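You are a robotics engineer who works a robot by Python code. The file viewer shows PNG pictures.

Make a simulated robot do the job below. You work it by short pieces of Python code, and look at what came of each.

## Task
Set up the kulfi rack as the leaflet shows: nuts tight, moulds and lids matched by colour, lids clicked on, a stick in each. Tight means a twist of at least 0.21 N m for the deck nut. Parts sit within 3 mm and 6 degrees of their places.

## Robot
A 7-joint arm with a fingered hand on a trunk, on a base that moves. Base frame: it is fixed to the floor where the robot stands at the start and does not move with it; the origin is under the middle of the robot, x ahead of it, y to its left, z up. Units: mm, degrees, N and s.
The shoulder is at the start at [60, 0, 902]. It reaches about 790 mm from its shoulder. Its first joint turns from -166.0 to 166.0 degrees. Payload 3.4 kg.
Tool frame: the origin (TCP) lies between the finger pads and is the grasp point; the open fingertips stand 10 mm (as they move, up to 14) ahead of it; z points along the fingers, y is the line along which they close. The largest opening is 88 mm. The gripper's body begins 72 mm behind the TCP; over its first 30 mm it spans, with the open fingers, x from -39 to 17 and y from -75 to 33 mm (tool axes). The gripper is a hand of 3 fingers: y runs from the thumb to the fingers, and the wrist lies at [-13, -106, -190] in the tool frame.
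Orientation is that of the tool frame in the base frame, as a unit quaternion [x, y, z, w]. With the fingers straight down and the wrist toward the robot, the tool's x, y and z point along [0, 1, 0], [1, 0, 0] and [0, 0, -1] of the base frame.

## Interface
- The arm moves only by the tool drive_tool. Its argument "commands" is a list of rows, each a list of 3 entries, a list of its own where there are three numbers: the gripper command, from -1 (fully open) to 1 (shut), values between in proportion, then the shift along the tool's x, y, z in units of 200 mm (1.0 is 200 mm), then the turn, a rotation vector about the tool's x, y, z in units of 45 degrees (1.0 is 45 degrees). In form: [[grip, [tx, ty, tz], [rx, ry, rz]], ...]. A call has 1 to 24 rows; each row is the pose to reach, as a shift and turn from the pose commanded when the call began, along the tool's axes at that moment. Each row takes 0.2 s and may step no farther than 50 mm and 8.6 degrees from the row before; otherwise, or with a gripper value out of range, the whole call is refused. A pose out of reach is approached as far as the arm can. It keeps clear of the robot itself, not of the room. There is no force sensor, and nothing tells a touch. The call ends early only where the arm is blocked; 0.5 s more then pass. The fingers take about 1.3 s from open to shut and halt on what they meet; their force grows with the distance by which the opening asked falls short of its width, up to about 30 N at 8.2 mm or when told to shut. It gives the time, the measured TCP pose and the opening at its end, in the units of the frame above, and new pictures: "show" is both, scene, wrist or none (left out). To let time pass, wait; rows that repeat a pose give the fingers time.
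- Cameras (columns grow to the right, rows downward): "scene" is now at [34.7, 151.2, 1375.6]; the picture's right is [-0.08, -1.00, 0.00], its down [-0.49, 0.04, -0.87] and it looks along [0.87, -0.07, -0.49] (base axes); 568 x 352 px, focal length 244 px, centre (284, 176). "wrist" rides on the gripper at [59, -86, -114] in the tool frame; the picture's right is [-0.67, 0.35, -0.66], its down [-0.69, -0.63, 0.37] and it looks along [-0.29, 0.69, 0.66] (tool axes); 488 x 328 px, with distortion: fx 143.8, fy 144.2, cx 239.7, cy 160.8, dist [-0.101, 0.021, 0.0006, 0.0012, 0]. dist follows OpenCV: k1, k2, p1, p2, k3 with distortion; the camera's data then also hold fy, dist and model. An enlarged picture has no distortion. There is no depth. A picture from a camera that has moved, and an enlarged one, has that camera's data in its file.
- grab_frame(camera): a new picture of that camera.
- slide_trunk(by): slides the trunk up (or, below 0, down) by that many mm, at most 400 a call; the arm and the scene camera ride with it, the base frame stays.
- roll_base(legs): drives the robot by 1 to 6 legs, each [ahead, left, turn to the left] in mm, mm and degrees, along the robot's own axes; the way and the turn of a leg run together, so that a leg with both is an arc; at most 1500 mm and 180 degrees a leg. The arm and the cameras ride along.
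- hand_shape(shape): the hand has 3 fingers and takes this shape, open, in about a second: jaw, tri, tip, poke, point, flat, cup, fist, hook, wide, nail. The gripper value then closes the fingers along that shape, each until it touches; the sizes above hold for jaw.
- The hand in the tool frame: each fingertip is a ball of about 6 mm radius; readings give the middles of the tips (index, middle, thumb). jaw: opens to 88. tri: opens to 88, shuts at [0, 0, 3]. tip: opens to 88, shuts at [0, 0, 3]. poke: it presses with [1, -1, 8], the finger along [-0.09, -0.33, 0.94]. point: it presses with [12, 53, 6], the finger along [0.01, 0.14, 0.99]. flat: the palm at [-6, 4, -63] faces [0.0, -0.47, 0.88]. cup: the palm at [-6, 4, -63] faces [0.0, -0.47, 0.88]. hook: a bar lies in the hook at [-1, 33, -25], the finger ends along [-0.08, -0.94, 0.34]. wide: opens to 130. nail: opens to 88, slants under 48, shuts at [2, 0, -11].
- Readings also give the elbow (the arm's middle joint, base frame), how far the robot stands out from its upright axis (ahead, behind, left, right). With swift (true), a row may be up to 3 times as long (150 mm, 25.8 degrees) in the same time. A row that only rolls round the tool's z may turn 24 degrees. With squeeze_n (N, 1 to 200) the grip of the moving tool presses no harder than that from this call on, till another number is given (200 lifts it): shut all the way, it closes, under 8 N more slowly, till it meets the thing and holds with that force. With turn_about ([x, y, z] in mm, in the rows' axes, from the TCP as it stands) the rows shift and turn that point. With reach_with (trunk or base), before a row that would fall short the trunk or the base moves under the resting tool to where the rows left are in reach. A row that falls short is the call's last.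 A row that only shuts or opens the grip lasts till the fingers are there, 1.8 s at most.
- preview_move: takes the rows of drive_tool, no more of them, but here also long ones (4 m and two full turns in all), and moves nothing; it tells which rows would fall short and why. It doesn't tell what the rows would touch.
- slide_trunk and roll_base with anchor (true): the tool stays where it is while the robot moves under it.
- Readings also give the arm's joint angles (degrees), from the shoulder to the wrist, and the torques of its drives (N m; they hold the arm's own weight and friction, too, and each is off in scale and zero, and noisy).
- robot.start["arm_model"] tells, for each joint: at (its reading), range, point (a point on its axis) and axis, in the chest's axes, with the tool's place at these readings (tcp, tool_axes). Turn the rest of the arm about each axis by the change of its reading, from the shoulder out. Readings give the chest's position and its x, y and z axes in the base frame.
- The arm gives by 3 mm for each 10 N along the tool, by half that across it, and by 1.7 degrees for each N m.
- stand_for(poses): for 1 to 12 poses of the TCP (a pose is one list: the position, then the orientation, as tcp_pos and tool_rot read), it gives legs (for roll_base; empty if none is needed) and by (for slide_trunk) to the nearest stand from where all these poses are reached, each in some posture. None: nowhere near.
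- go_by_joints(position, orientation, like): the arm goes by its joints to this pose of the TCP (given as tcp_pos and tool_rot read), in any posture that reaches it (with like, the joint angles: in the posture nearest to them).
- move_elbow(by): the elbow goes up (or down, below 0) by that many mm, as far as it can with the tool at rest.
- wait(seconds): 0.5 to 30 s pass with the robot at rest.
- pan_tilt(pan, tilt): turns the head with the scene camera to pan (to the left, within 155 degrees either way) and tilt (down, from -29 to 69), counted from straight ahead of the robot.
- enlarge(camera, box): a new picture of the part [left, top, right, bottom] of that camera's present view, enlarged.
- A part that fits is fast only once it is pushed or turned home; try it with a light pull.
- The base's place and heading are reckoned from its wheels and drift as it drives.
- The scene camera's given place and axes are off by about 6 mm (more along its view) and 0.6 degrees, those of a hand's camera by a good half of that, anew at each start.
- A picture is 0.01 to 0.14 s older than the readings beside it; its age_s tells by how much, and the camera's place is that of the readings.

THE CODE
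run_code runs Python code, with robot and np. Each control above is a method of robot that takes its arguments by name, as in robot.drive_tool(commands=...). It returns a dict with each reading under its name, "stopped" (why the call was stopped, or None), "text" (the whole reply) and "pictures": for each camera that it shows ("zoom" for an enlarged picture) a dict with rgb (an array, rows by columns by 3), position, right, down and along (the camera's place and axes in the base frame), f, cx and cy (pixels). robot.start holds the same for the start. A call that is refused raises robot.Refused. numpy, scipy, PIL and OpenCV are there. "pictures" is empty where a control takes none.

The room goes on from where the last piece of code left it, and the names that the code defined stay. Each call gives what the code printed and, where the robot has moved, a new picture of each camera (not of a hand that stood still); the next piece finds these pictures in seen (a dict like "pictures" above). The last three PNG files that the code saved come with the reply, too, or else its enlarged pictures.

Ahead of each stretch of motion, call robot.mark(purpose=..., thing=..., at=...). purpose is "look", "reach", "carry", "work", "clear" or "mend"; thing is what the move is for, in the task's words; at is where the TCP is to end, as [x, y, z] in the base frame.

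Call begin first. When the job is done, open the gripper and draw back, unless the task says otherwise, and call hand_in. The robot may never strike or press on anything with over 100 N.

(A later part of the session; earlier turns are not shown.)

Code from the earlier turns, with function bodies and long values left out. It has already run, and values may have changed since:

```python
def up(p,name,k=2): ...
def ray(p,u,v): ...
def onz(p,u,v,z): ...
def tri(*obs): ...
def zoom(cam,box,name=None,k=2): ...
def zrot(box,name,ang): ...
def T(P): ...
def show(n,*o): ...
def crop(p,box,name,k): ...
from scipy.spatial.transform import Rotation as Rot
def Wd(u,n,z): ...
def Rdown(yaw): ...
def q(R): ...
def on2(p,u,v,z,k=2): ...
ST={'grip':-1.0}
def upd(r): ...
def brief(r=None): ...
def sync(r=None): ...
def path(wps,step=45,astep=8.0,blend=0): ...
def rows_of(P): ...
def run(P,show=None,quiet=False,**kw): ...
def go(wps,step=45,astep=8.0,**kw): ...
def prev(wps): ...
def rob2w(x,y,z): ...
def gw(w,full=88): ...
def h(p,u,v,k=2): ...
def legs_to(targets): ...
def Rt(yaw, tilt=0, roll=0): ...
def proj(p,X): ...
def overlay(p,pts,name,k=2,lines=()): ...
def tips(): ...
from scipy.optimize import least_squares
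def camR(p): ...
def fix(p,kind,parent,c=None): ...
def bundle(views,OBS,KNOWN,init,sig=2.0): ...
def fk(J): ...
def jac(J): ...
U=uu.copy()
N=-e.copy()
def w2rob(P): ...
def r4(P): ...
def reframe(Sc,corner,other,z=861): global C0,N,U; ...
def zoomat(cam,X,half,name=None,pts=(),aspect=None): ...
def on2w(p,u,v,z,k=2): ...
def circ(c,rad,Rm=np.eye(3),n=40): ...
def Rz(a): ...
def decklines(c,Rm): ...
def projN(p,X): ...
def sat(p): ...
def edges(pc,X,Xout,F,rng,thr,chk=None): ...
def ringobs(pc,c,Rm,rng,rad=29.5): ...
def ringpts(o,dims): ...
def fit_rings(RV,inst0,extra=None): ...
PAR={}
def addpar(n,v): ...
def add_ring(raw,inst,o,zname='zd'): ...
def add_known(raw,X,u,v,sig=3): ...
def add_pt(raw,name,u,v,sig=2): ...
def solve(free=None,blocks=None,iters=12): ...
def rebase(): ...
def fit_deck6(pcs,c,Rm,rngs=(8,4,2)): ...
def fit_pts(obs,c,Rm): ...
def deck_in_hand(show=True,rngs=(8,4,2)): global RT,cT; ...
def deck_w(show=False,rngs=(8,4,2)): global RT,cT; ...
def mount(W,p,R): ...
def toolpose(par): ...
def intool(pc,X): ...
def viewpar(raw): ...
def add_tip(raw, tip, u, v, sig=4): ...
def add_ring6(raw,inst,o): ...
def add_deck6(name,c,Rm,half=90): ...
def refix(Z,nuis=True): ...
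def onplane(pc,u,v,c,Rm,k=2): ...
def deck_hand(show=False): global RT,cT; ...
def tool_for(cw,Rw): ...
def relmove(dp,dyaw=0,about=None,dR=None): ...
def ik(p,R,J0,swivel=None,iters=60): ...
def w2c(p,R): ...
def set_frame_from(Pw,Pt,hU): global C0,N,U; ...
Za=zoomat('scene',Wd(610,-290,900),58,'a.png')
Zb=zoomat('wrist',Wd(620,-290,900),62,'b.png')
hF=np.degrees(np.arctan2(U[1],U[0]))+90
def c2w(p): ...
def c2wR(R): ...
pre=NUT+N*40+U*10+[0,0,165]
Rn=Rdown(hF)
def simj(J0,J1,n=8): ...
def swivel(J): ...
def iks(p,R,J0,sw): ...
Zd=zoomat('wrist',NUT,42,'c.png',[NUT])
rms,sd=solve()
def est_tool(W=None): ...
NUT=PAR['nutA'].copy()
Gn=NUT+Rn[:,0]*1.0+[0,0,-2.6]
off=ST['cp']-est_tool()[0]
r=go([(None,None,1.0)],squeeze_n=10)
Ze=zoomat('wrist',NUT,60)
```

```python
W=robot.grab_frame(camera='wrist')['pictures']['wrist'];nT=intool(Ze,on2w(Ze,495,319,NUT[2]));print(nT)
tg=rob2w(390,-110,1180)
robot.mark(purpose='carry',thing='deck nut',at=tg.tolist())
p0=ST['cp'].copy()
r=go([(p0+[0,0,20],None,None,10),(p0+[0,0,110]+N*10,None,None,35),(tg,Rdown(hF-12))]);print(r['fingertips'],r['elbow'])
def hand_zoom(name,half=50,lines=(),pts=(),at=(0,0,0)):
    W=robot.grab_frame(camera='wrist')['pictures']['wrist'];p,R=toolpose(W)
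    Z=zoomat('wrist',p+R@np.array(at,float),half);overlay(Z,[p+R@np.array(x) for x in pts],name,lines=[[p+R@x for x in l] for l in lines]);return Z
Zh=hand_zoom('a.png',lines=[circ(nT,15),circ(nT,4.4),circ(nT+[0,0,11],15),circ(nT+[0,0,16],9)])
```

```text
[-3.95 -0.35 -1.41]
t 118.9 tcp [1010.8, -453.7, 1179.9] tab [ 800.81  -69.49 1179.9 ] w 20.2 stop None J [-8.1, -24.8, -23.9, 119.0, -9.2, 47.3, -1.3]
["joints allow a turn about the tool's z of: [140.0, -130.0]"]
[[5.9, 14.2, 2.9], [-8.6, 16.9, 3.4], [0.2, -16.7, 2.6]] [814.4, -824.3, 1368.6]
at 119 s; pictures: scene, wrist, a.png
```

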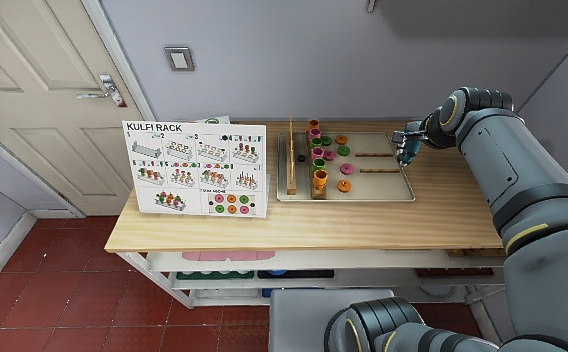

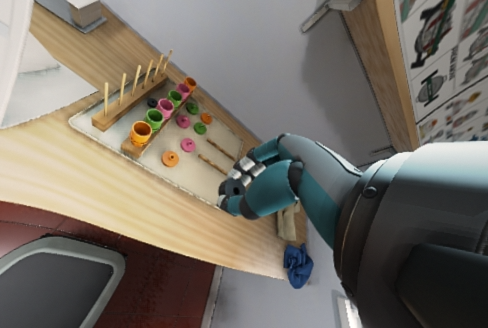

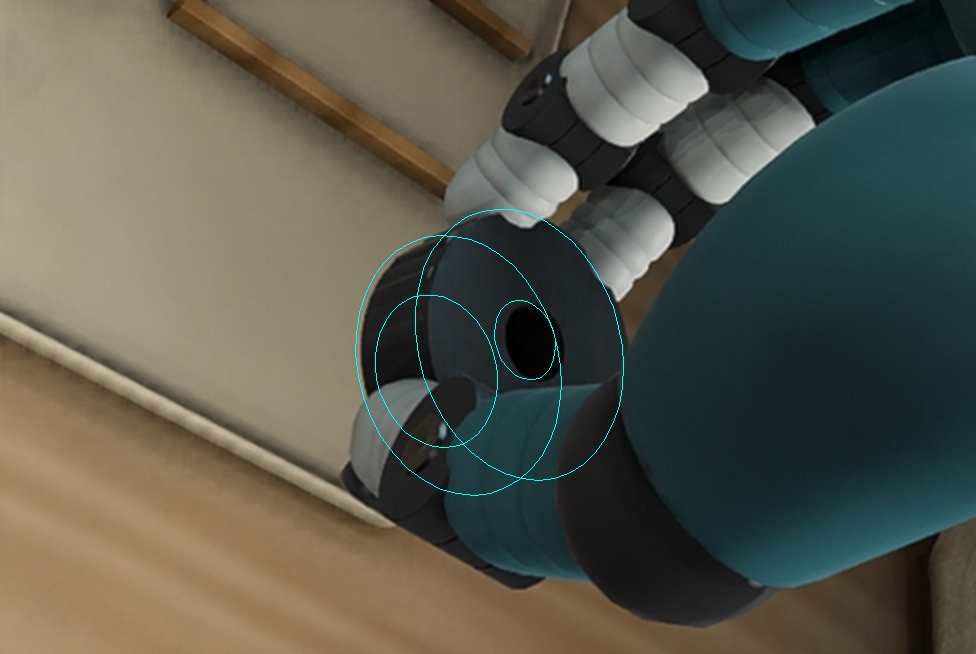

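```python
hU=hF-90
L=legs_to([(-410,400,hU+38),(-345,-265,hU+3)]);print(L)
robot.mark(purpose='carry',thing='deck nut',at=Wd(313,-490,950).tolist())
r=robot.roll_base(legs=L);sync(r);brief();print(r['robot x, y, heading'],T(np.r_[r['robot x, y, heading'][:2],0]),r['fingertips'])
S13=r['pictures']['scene'];up(S13,'a.png')
```

```text
[[-572.4, 987.3, -51.9], [298.4, 609.6, -35.0]]
t 128.1 tcp [307.8, -130.1, 1178.5] tab [  35.71 -185.88 1178.5 ] w 19.1 stop None J [-8.1, -24.8, -24.0, 119.0, -9.2, 47.2, -1.3]
['cut short: leg 1']
[-57.2, 50.4, -10.3] [-364.99 -258.31    0.  ] [[4.8, 12.5, 2.9], [-8.3, 15.8, 3.1], [-0.4, -17.8, 2.9]]
at 128 s; pictures: scene, wrist, a.png
```

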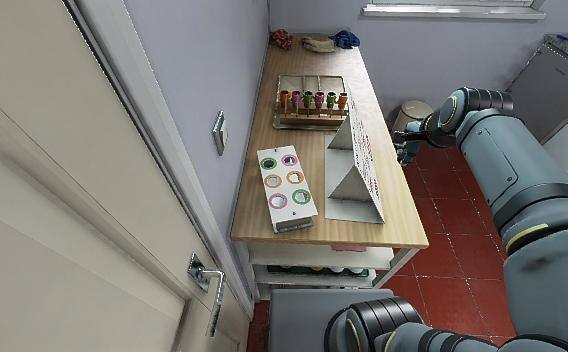

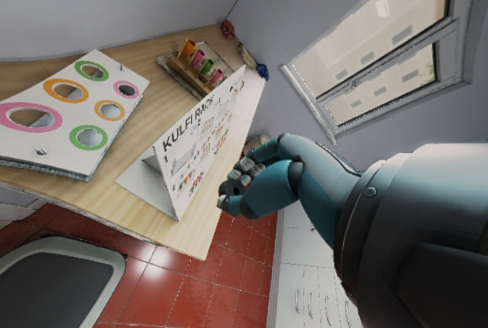

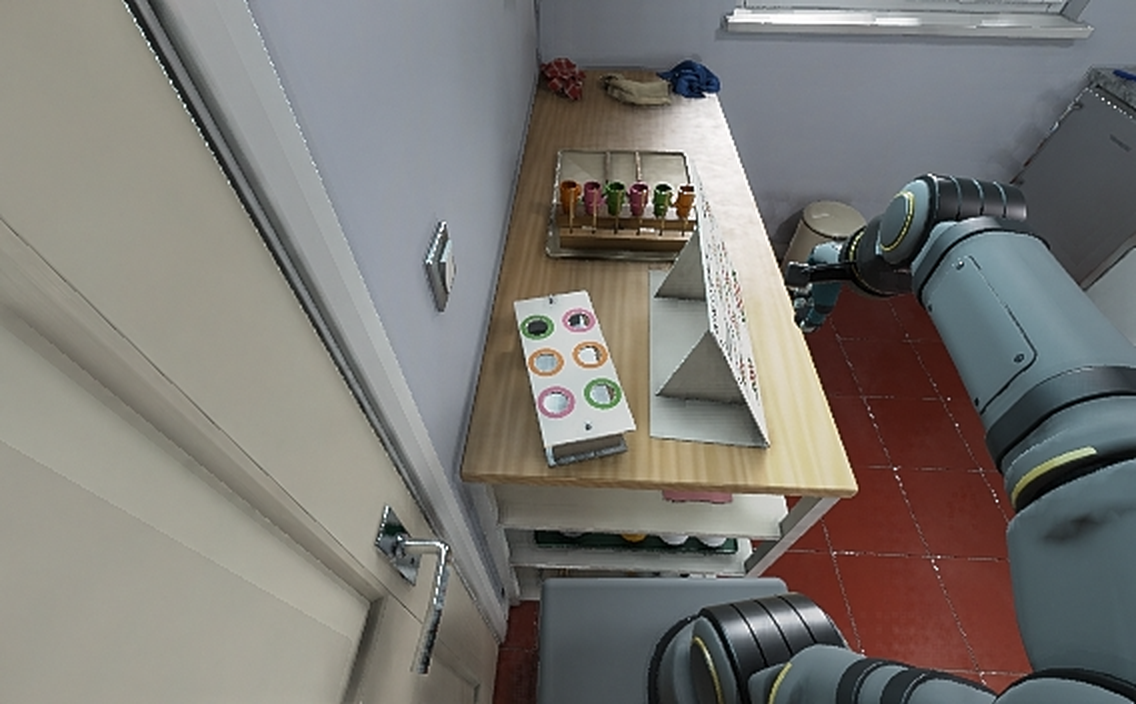

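```python
S13c=fix(S13,'scene',S13)
def find_deck(Sc,uvN,uvF,z=933.2,half=85):
    a=onz(Sc,*uvN,z+8);b=onz(Sc,*uvF,z+8);c=(a+b)/2;c[2]=z;yaw=np.degrees(np.arctan2(*(b-a)[1::-1]))
    Zs=zoomat('scene',c,half);return fit_deck6([Zs],c,Rz(yaw),(12,8,4,2))
c,Rm=find_deck(S13c,(294,213),(275.5,149.5))
yw=Rot.from_matrix(Rm).as_euler('ZYX',degrees=True)[0]
DK_T=(181.5,-450.0);DK_YAW=15.1
set_frame_from(c,DK_T,yw-DK_YAW)
print(T(onz(S13c,231,237,864)),T(onz(S13c,428.5,244,864)),T(onz(S13c,325,218,864)))
Zh=hand_zoom('a.png',lines=[circ(nT,15),circ(nT,4.4)])
Zs=zoomat('scene',ST['p'],22,'b.png',tips())
```

```text
n [280] rms 0.12467376427124015 c [491.95 104.14 933.16] ypr [ 1.92 -0.1   0.03]
robot [-340.93 -272.48    0.  ] 2.8785354373195986
[  -1.29 -606.4   864.  ] [  2.66  -0.79 864.  ] [  79.26 -310.65  864.  ]
at 128 s; pictures: a.png, b.png
```

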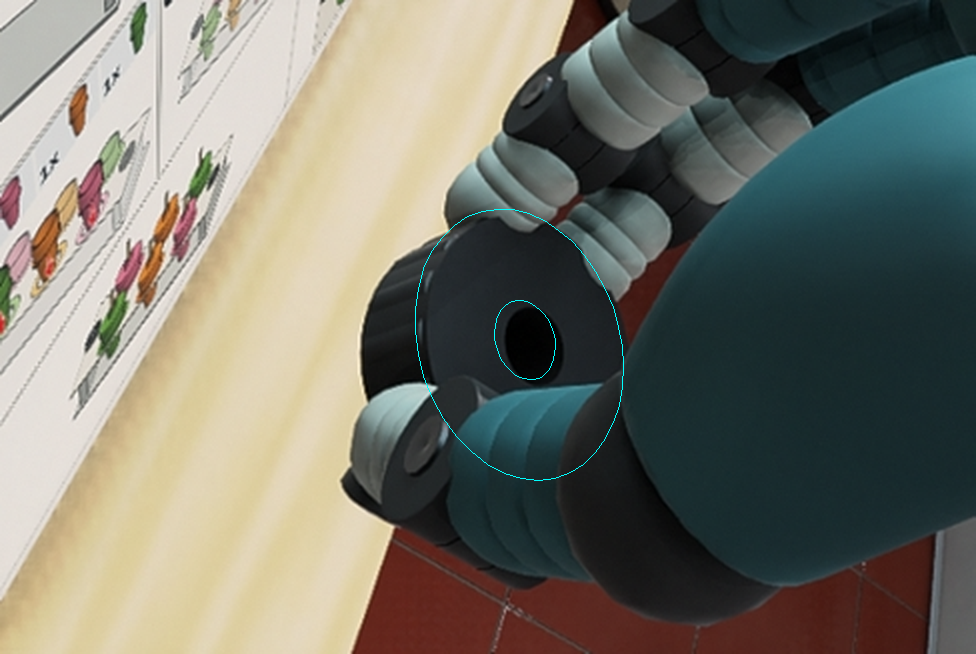

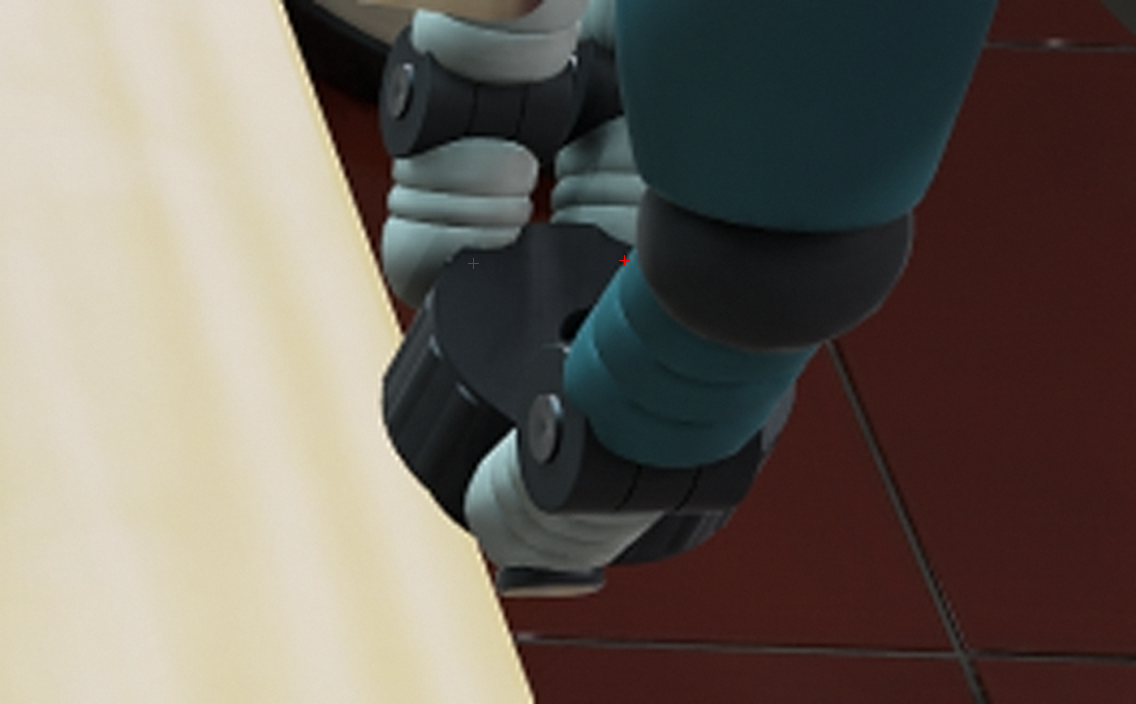

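```python
def cdist(pc,c,Rm,rad,pts,k=2):
    an=np.linspace(0,2*np.pi,241);X=c+np.column_stack([rad*np.cos(an),rad*np.sin(an),0*an])@Rm.T
    a=(projN(pc,X)+.5)*k-.5;out=[]
    t=a[1:]-a[:-1];L=np.linalg.norm(t,axis=1);t/=L[:,None];area=np.sum(a[:-1,0]*a[1:,1]-a[1:,0]*a[:-1,1])
    for p in np.atleast_2d(pts):
        d=p-a[:-1];s_=np.clip((d*t).sum(1),0,L);v=d-s_[:,None]*t;i=np.argmin((v*v).sum(1));out.append(np.sign(area)*np.sign(v[i,0]*t[i,1]-v[i,1]*t[i,0])*np.linalg.norm(v[i]))
    return np.array(out)
def Rxy(a,b): return Rot.from_rotvec(np.radians([a,b,0])).as_matrix()
def fit_hand(obs,c0,sigc=(3,3,2),sigt=8,extra0=(),sigx=()):
    """obs: (Z, radius or fn(x), dz along tool z or fn(x), pts). returns centre/tilt in the tool frame"""
    W=robot.grab_frame(camera='wrist')['pictures']['wrist'];p,R=toolpose(W);ne=len(extra0)
    def res(x):
        Rm=R@Rxy(*x[3:5]);c=p+R@x[:3];ex=x[8:];e=[(x[:3]-c0)/sigc,x[3:5]/sigt,x[5:8]/1.1,(ex-np.array(extra0))/np.array(sigx)]
        for Z,rad,dz,pts in obs:
            rr=rad(ex) if callable(rad) else rad;dd=dz(ex) if callable(dz) else dz
            e.append(cdist(Z,c+Rm[:,2]*dd+(x[5:8] if Z['raw'][1]=='scene' else 0),Rm,rr,np.array(pts,float))/(2 if Z['raw'][1]=='wrist' else 3))
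        return np.concatenate(e)
    s=least_squares(res,np.r_[c0,0,0,0,0,0,extra0],loss='soft_l1');sd=np.sqrt(np.diag(np.linalg.inv(s.jac.T@s.jac)))
    print('c',s.x[:3],'tilt',s.x[3:5],'scene off',s.x[5:8],'ex',s.x[8:],'sd',sd[:5],'rms',np.sqrt(np.mean(s.fun[8+ne:]**2)));return s.x
x=fit_hand([(Zh,lambda e:e[1],0,[(504,335),(563,352),(528,306),(541,381),(509,315),(553,320),(512,362)]),(Zh,15,0,[(428,340),(431,295),(436,380),(565,235),(622,315)]),(Zh,15,lambda e:e[0],[(361,345),(372,290),(368,392),(364,315)]),
 (Zs,15,0,[(436,305),(445,350),(470,388),(500,410),(540,224),(590,226)]),(Zs,15,lambda e:e[0],[(384,405),(395,450),(440,510),(640,563),(700,545)]),(Zs,lambda e:e[1],0,[(560,330)])],nT,extra0=(11.5,4.4),sigx=(1,.3))
nT=x[:3];nR=Rxy(*x[3:5])
Zh=hand_zoom('a.png',lines=[circ(nT,15,nR),circ(nT,x[9],nR),circ(nT+nR[:,2]*x[8],15,nR)])
```

```text
c [-5.48  0.7  -0.72] tilt [0.76 0.61] scene off [-0.68  0.14 -1.69] ex [11.97  4.33] sd [0.6  0.84 1.13 0.92 1.24] rms 0.6784003546137847
at 128 s; pictures: a.png
```

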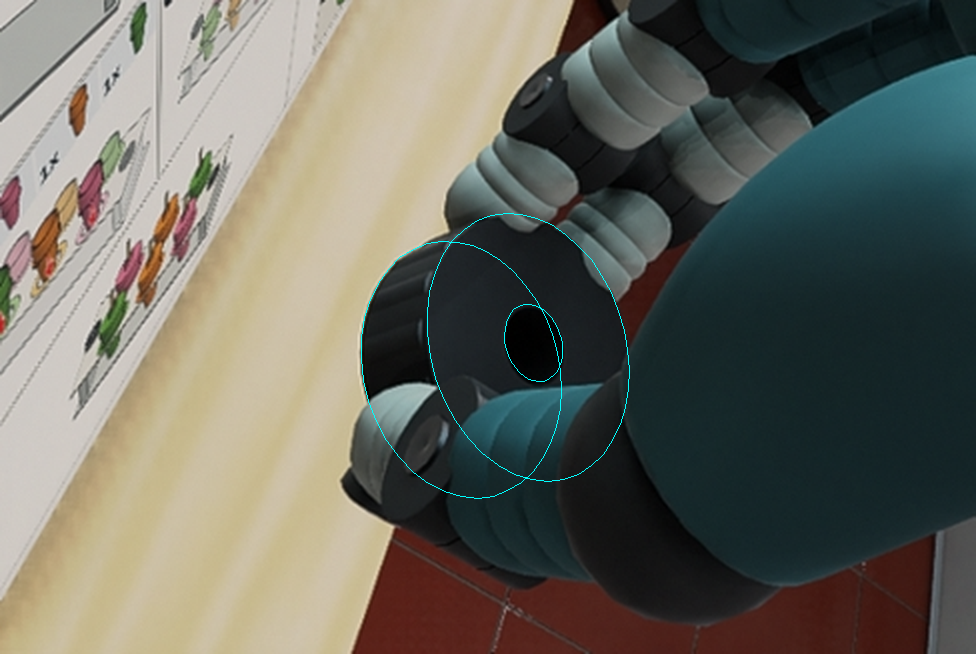

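```python
hU=np.degrees(np.arctan2(U[1],U[0]))
L=legs_to([(-275,-277,ST['r']['robot x, y, heading'][2])]);print(L)
r=robot.roll_base(legs=L);sync(r);brief()
Zs=zoomat('scene',c,90);c,Rm=fit_deck6([Zs],c,Rm,(12,8,4,2));yw=Rot.from_matrix(Rm).as_euler('ZYX',degrees=True)[0]
set_frame_from(c,DK_T,yw-DK_YAW);hU=yw-DK_YAW
DKc=np.r_[c[:2],933.2];DKR=Rz(yw)
SF=DKc+DKR@[136.5,0,15];SN=DKc+DKR@[-137.2,0,15]
ZF=zoomat('scene',SF,22,'a.png',[SF]);print(SF)
def nutpose(S,dz,yaw):  # nut top centre dz above stud top S; tool vertical
    R=Rdown(hU+yaw);return S+[0,0,dz]-R@nT,R
wps=[(Wd(170,-380,1185),Rdown(hU+25)),(Wd(280,-475,1110),Rdown(hU+60)),nutpose(SF,60,85),nutpose(SF,35,85)]
prev(wps+[nutpose(SF,y_,a) for y_,a in [(14,85),(12,50),(10,20),(8,-20)]])
J=ST['r']['joint angles']
for p,R,g in path(wps+[nutpose(SF,y_,a) for y_,a in [(14,85),(12,50),(10,20),(8,-20)]],100,25):
    J,e=ik(*w2c(p,R),J);f=fk(J);print(J.round(),round(e,1),T(c2w(f[3][3])).round(),T(c2w(f[3][5])).round())
```

```text
[[66.1, 1.2, 0.0]]
t 129.2 tcp [374.1, -139.3, 1178.4] tab [ 122.26 -186.1  1178.4 ] w 19.1 stop None J [-8.1, -24.8, -24.0, 119.0, -9.2, 47.3, -1.3]
n [280] rms 0.12730918401764285 c [491.66 104.41 933.24] ypr [ 1.98 -0.08  0.03]
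robot [-270.43 -279.38    0.  ] 2.4167174142316323
[628.07 109.13 948.2 ]
every row is in reach
fingertips at the last pose, as now bent (base frame): [[644.0, 110.0, 955.0], [639.0, 96.0, 955.0], [615.0, 123.0, 955.0]]
[-18. -21. -20. 117.  -3.  47.  -7.] 0.0 [-269. -245. 1374.] [  43. -256. 1372.]
[-29. -12. -20. 109.   6.  47. -17.] 0.0 [-226. -258. 1381.] [  79. -324. 1375.]
[-33.   8. -28.  96.  31.  49. -48.] 0.0 [-152. -304. 1374.] [ 155. -347. 1337.]
[-26.  29. -24.  75.  46.  60. -68.] 0.0 [ -71. -342. 1332.] [ 238. -377. 1300.]
[-20.  40. -19.  68.  51.  64. -82.] 0.0 [ -33. -343. 1299.] [ 274. -375. 1249.]
[-16.  53. -16.  55.  52.  71. -92.] 0.0 [   5. -343. 1251.] [ 311. -379. 1197.]
[-16.  55. -15.  56.  53.  69. -94.] 0.0 [   9. -344. 1244.] [ 311. -379. 1172.]
[-16.  56. -15.  57.  53.  67. -96.] 0.0 [  13. -344. 1237.] [ 311. -379. 1151.]
[-20.  49. -17.  71.  57.  52. -87.] 0.0 [  -9. -353. 1267.] [ 279. -384. 1150.]
[-26.  44. -20.  81.  59.  38. -75.] 0.0 [ -29. -365. 1286.] [ 250. -399. 1149.]
[-33.  42. -25.  86.  58.  29. -59.] 0.0 [ -45. -382. 1293.] [ 230. -418. 1148.]
[-44.  44. -35.  88.  54.  24. -37.] 0.0 [ -61. -411. 1289.] [ 216. -442. 1147.]
[-59.  54. -54.  86.  48.  28.  -3.] 0.0 [ -85. -462. 1258.] [ 207. -478. 1146.]
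[-66.  67. -68.  79.  45.  41.  27.] 0.0 [ -94. -495. 1210.] [ 211. -515. 1145.]
at 129 s; pictures: scene, wrist, a.png
```

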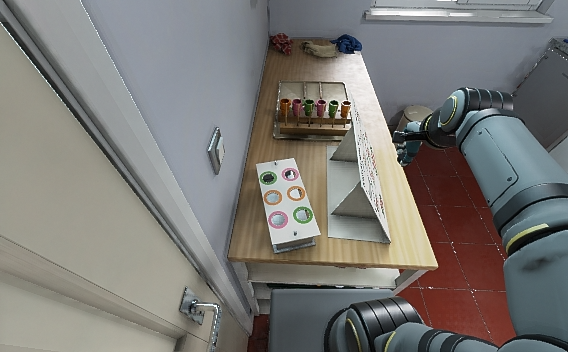

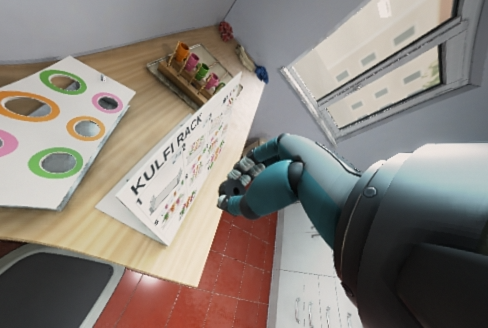

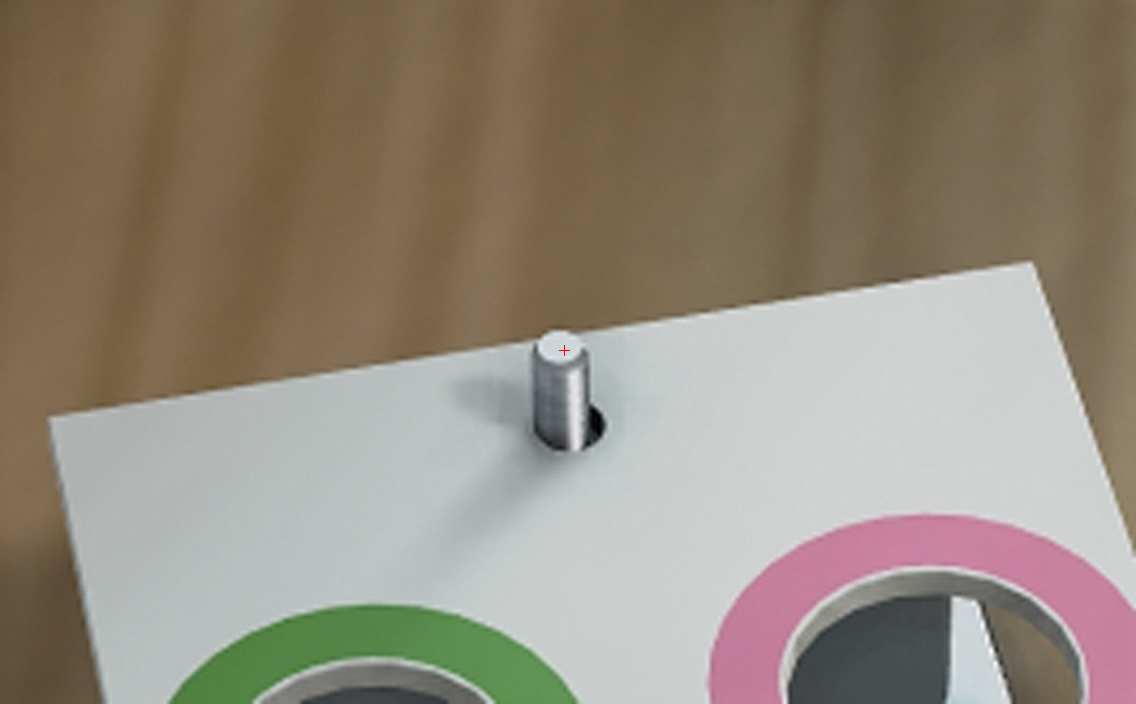

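```python
SF=on2w(ZF,561,348,948.2);print(SF)
wps=[(Wd(170,-380,1185),Rdown(hU+25)),(Wd(280,-475,1110),Rdown(hU+60)),(*nutpose(SF,60,85),None,35),(*nutpose(SF,36,85),None,15)]
robot.mark(purpose='carry',thing='deck nut',at=nutpose(SF,15,85)[0].tolist())
r=go(wps);print(T(r['elbow']))
W=robot.grab_frame(camera='wrist')['pictures']['wrist'];p,R=toolpose(W)
Zw=zoomat('wrist',DKc+DKR@[70,0,0],170);cw,Rw=fit_deck6([Zw],DKc,DKR)
Zh=zoomat('wrist',SF+[0,0,15],55);overlay(Zh,[SF],'a.png',lines=[circ(p+R@nT,15,R),circ(p+R@nT,4.4,R),circ(SF,4)])
Zs=zoomat('scene',SF+[0,0,15],24);overlay(Zs,[SF],'b.png',lines=[circ(p+R@nT,15,R),circ(p+R@nT,4.4,R),circ(SF,4)])
print('nut',p+R@nT,ST['p']+R@nT,ST['cp']+R@nT)
```

```text
[628.45 109.56 948.2 ]
t 133.6 tcp [624.2, 108.5, 986.3] tab [ 309.66 -484.06  986.3 ] w 18.1 stop None J [-11.9, 52.8, -7.6, 57.3, 46.2, 66.5, -92.4]
["joints allow a turn about the tool's z of: [160.0, -20.0]"]
[   9.29 -331.31 1250.1 ]
n [182] rms 0.2571275747951687 c [491.43 104.6  933.58] ypr [ 1.85 -0.18 -0.1 ]
nut [628.15 107.89 986.87] [629.62 107.44 987.03] [628.45 109.55 984.21]
at 134 s; pictures: scene, wrist, a.png, b.png
```

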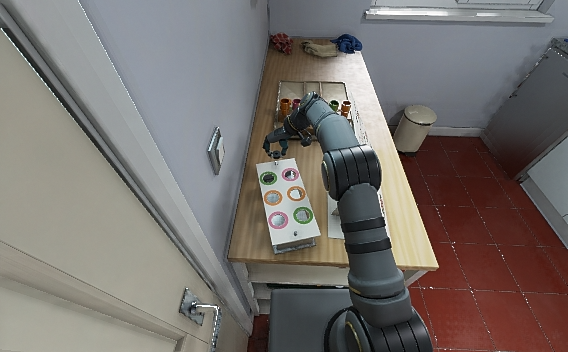

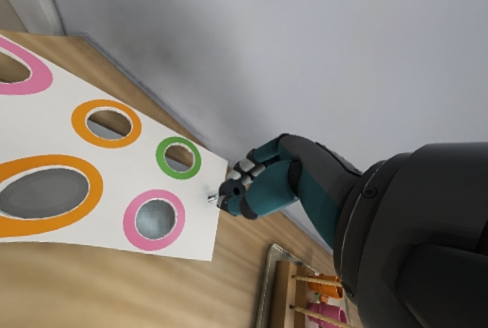

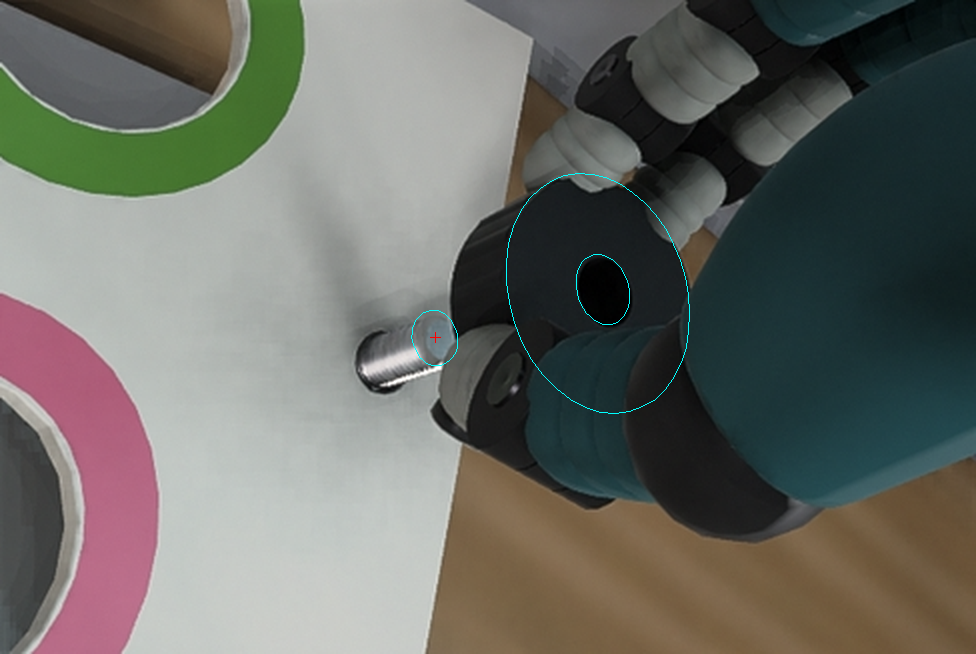

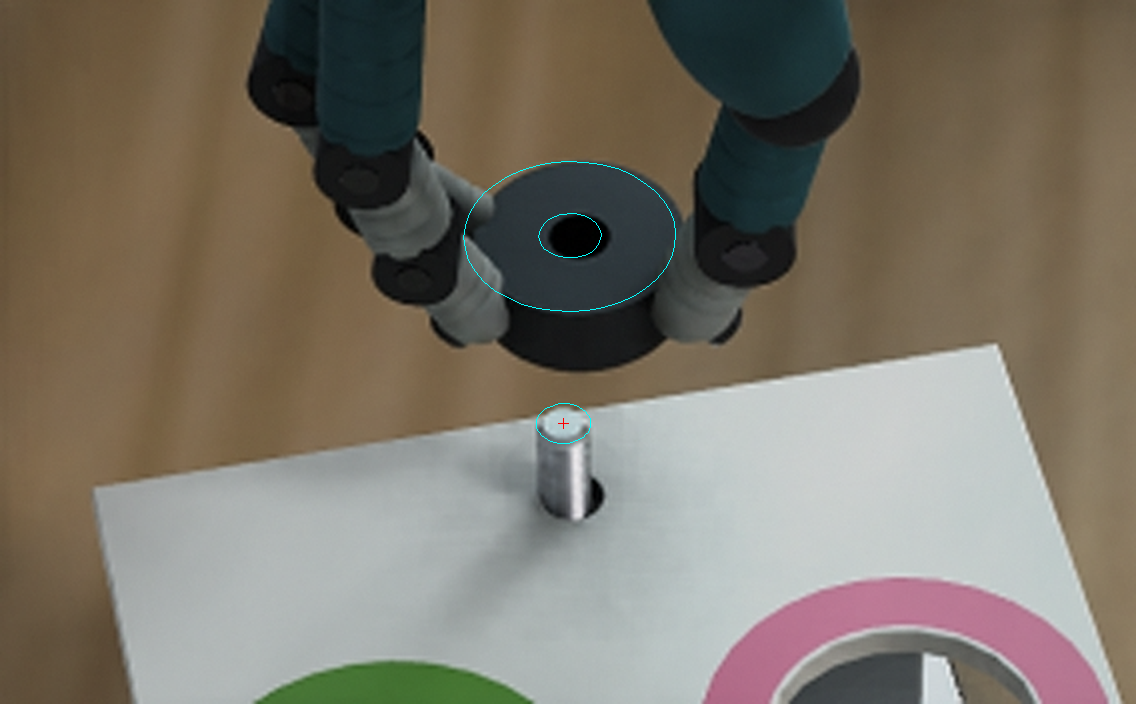

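```python
A,e1=tri(h(Zh,604,289),h(Zs,579,235));Bp,e2=tri(h(Zh,436,336),h(Zs,564,422));print(A,e1,Bp,e2,Bp-A,'in tool',intool(Zh,A))
```

```text
[626.63 106.88 988.55] [0.3, 0.3] [628.11 109.54 948.78] [0.1, 0.1] [  1.49   2.66 -39.76] in tool [-4.35 -0.74 -2.4 ]
at 134 s; pictures: none, as the robot has not moved
```

```python
nT=np.array([-4.6,-0.4,-2.0])
p1,R1=relmove([1.2,2.6,-21.5]);r=go([(p1+[0,0,6],R1,None,12),(p1,R1,None,6)])
def nutlook(S,half=24):
    W=robot.grab_frame(camera='wrist')['pictures']['wrist'];p,R=toolpose(W);L=[circ(p+R@nT,15,R),circ(p+R@nT,4.4,R),circ(S,4)]
    Zh=zoomat('wrist',S+[0,0,10],55);overlay(Zh,[S],'a.png',lines=L)
    Zs=zoomat('scene',S+[0,0,10],half);overlay(Zs,[S],'b.png',lines=L)
    print('nut',p+R@nT,ST['p']+R@nT,ST['cp']+R@nT);return Zh,Zs
SF=(SF+Bp)/2
Zh,Zs=nutlook(SF)
```

```text
t 134.6 tcp [623.5, 111.9, 964.2] tab [ 308.2  -487.22  964.2 ] w 18.1 stop None J [-13.3, 55.0, -9.7, 57.9, 49.1, 65.2, -94.6]
["joints allow a turn about the tool's z of: [160.0, -20.0]"]
nut [628.52 110.17 965.44] [627.74 110.08 966.2 ] [628.46 111.38 963.99]
at 135 s; pictures: scene, wrist, a.png, b.png
```

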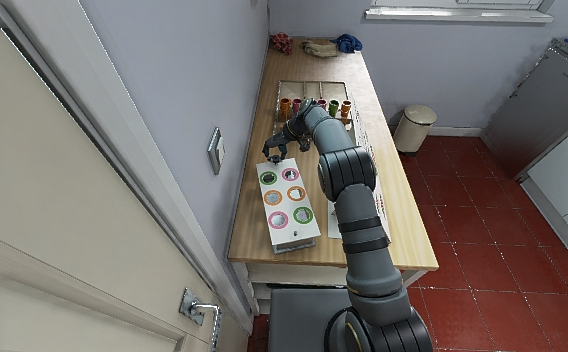

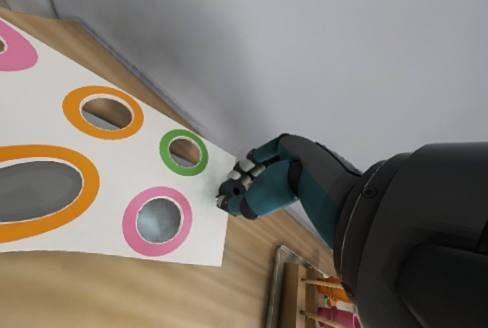

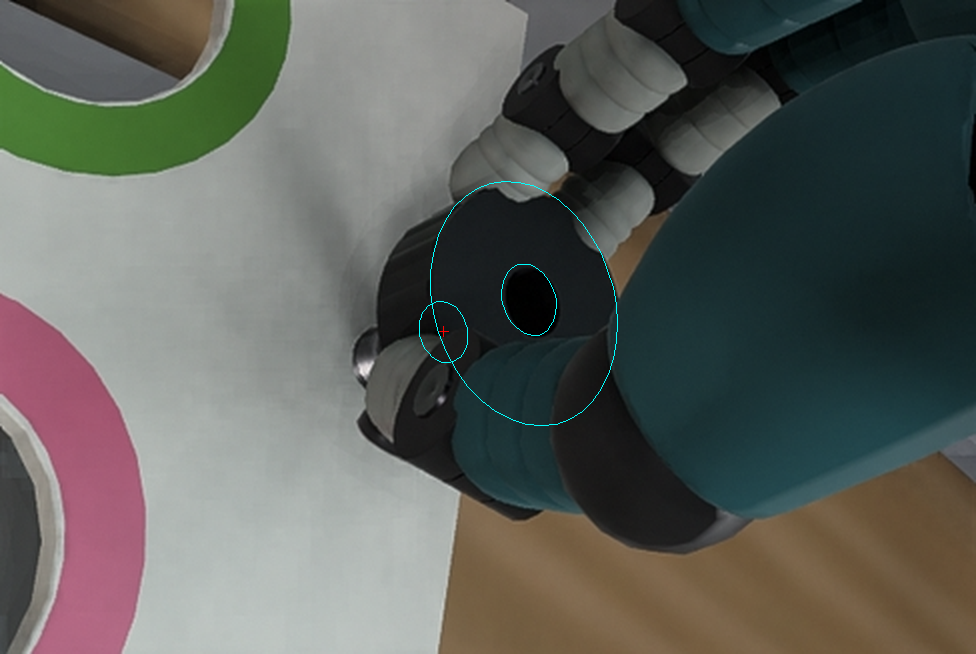

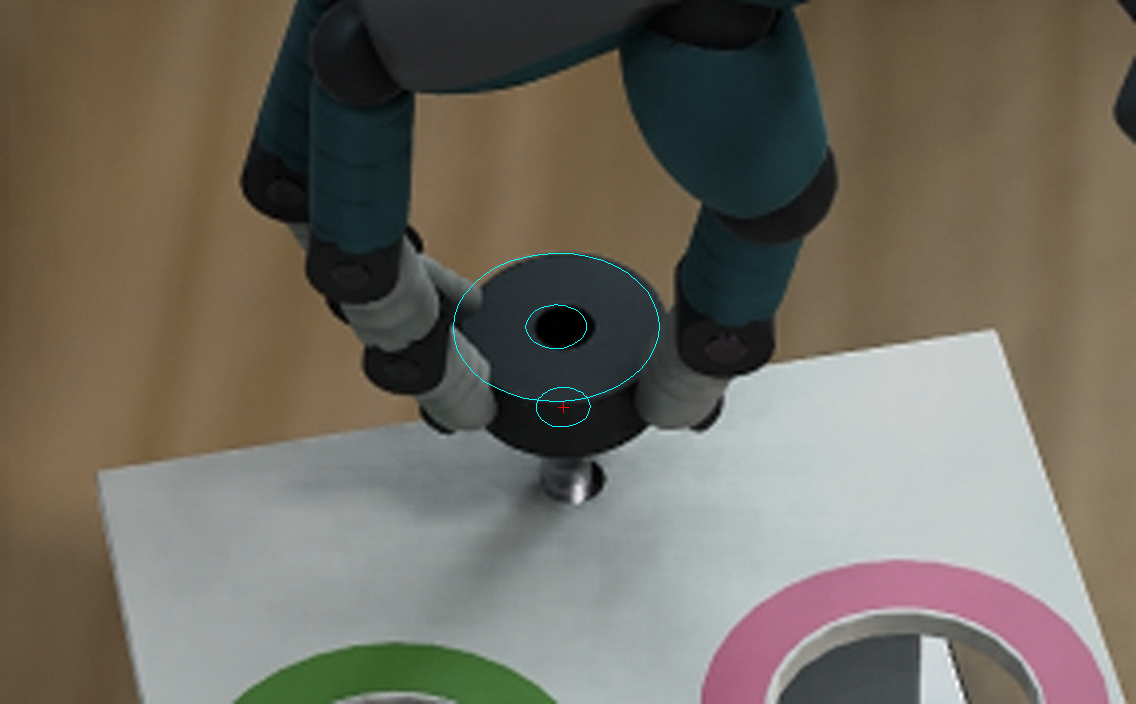

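```python
robot.mark(purpose='work',thing='deck nut',at=(ST['p']-[0,0,12]).tolist())
T1=np.array(ST['r']['joint torques'])
p1,R1=relmove([0,0,-7]);r=go([(p1,R1,None,2.5)]);print(np.array(r['joint torques'])-T1,r['fingertips'])
Zh,Zs=nutlook(SF)
```

```text
t 135.5 tcp [625.0, 111.5, 957.4] tab [ 309.76 -487.17  957.4 ] w 18.1 stop None J [-13.2, 55.7, -9.5, 57.8, 49.2, 64.5, -95.1]
["joints allow a turn about the tool's z of: [160.0, -20.0]"]
[-0.05 -0.03 -0.09  0.02 -0.01  0.06 -0.02] [[5.7, 12.6, 4.1], [-8.3, 15.8, 3.1], [0.1, -17.5, 3.3]]
nut [627.94 110.09 958.81] [629.24 109.69 959.41] [628.47 111.39 957.  ]
at 135 s; pictures: scene, wrist, a.png, b.png
```

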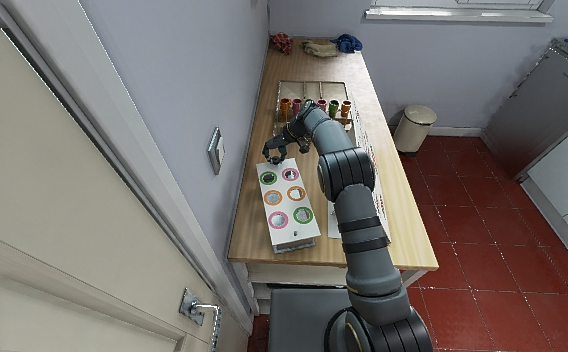

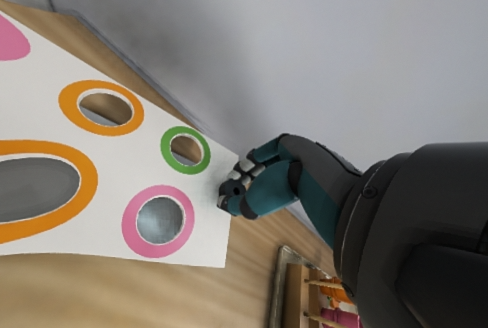

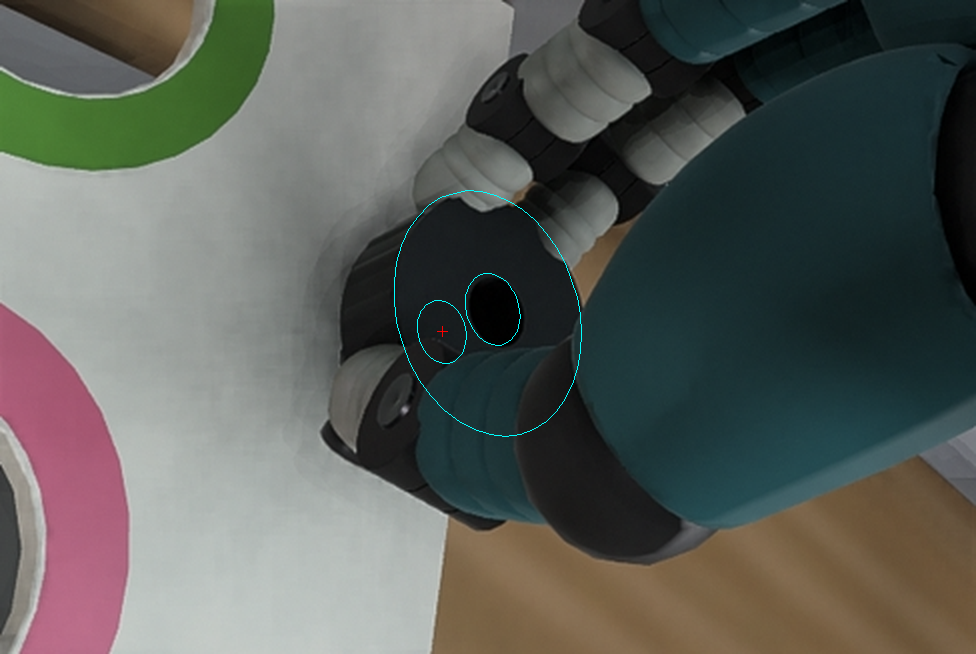

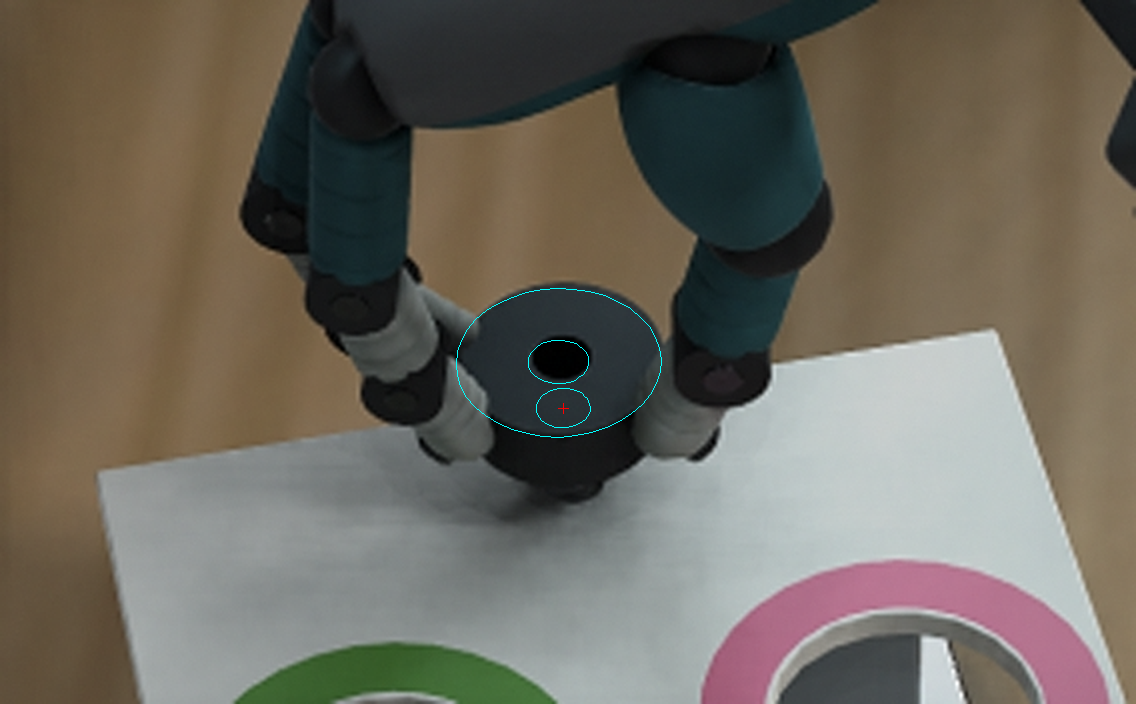

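```python
def force(T0,r=None):
    r=r or ST['r'];Jm=jac(r['joint angles']);d=np.array(r['joint torques'])-T0;wt=np.array([.5,.5,.6,.7,1.5,1.5,1.5])
    return np.linalg.lstsq(Jm[:3].T*wt[:,None],d*wt,rcond=None)[0]   # force the arm exerts (chest axes)
T1=np.array(ST['r']['joint torques'])
for dz in (3.5,2.5,2,2):
    p1,R1=relmove([0,0,-dz]);r=go([(p1,R1,None)],quiet=True);F=force(T1);print(ST['cp'][2]+2,r['tcp_pos'],F)
    if F[2]<-2: break
Zh,Zs=nutlook(SF)
```

```text
953.4847982800409 [625.2, 111.9, 954.8] [-2.86 -0.73 -0.17]
950.9847982800409 [625.1, 111.9, 954.5] [-2.5  -0.32 -3.41]
nut [628.41 110.45 953.46] [629.33 110.07 956.51] [628.46 111.38 951.  ]
at 137 s; pictures: scene, wrist, a.png, b.png
```

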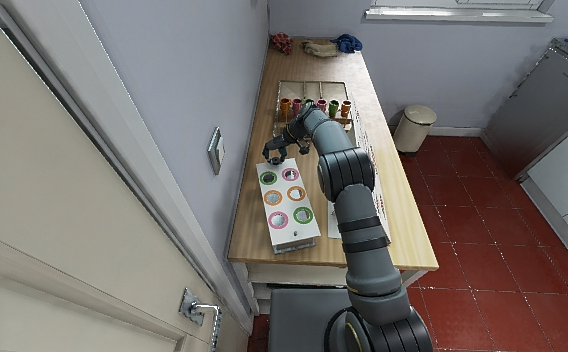

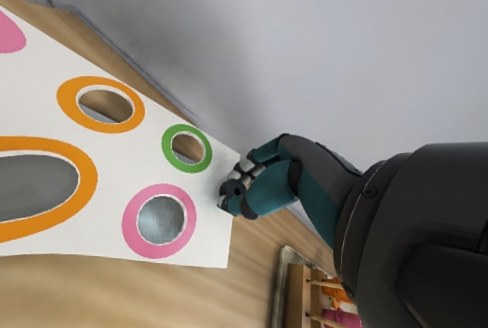

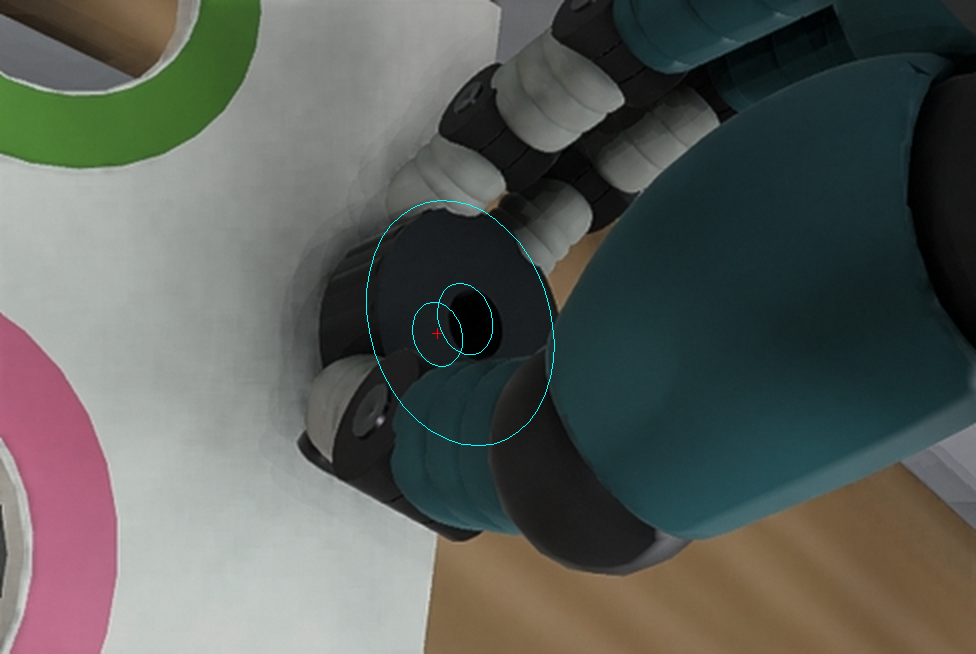

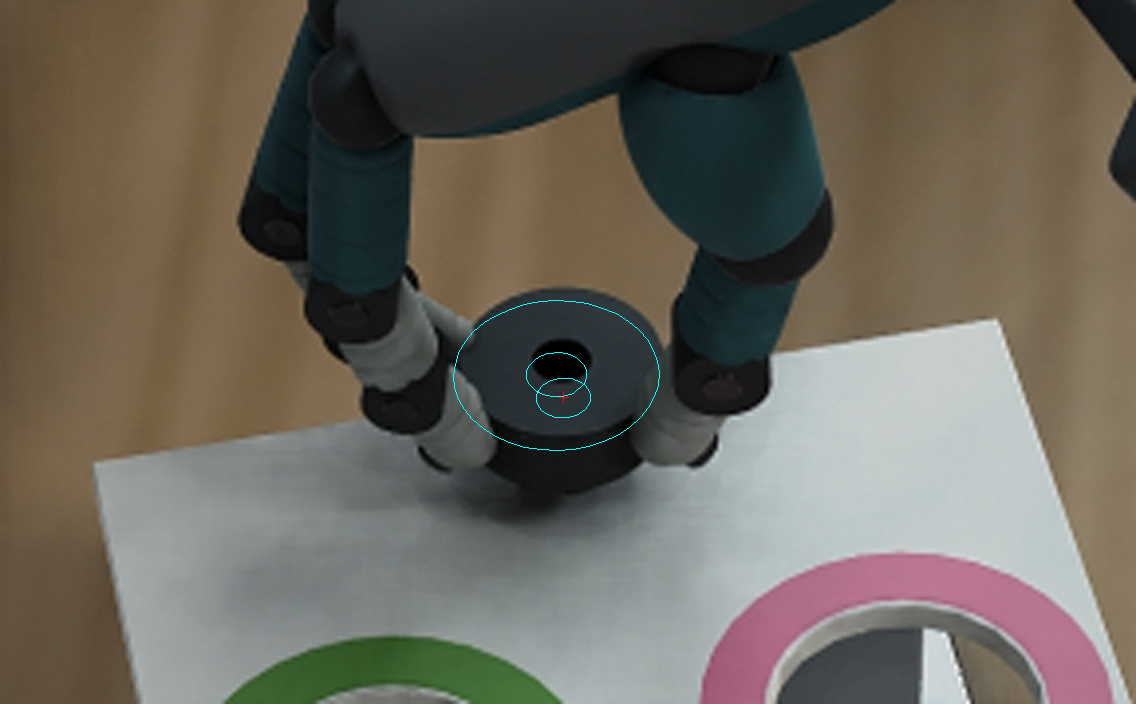

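```python
A,e1=tri(h(Zh,474,323),h(Zs,562,361));print(A,e1,intool(Zh,A))
def arc(ctr,d,dz=0,g=None,step=8.0):
    n=int(np.ceil(abs(d)/step));p0,R0=ST['cp'],ST['cR']
    return [(ctr+Rz(d*i/n)@(p0-ctr)+[0,0,dz*i/n],Rz(d*i/n)@R0,ST['grip'] if g is None else g) for i in range(1,n+1)]
AX=ST['cp']+ST['cR']@nT
r=run(arc(AX,-105,-0.5),squeeze_n=14);print(r['fingertips'],r['joint torques'],T(r['elbow']))
Zh,Zs=nutlook(SF)
```

```text
[628.72 109.55 955.31] [0.3, 0.3] [-5.18 -1.15 -3.84]
t 139.9 tcp [633.1, 113.9, 952.4] tab [ 317.1  -491.34  952.4 ] w 19.2 stop None J [-65.5, 65.6, -66.4, 79.2, 43.1, 39.1, 28.3]
["joints allow a turn about the tool's z of: [50.0, -120.0]"]
[[4.8, 14.1, 3.4], [-7.6, 16.7, 3.7], [1.5, -15.9, 2.1]] [0.5, -8.42, -4.17, -0.93, -0.66, 0.78, -0.12] [ -91.71 -490.65 1212.  ]
nut [630.92 109.7  953.53] [630.26 110.26 954.4 ] [628.48 111.39 950.48]
at 140 s; pictures: scene, wrist, a.png, b.png
```

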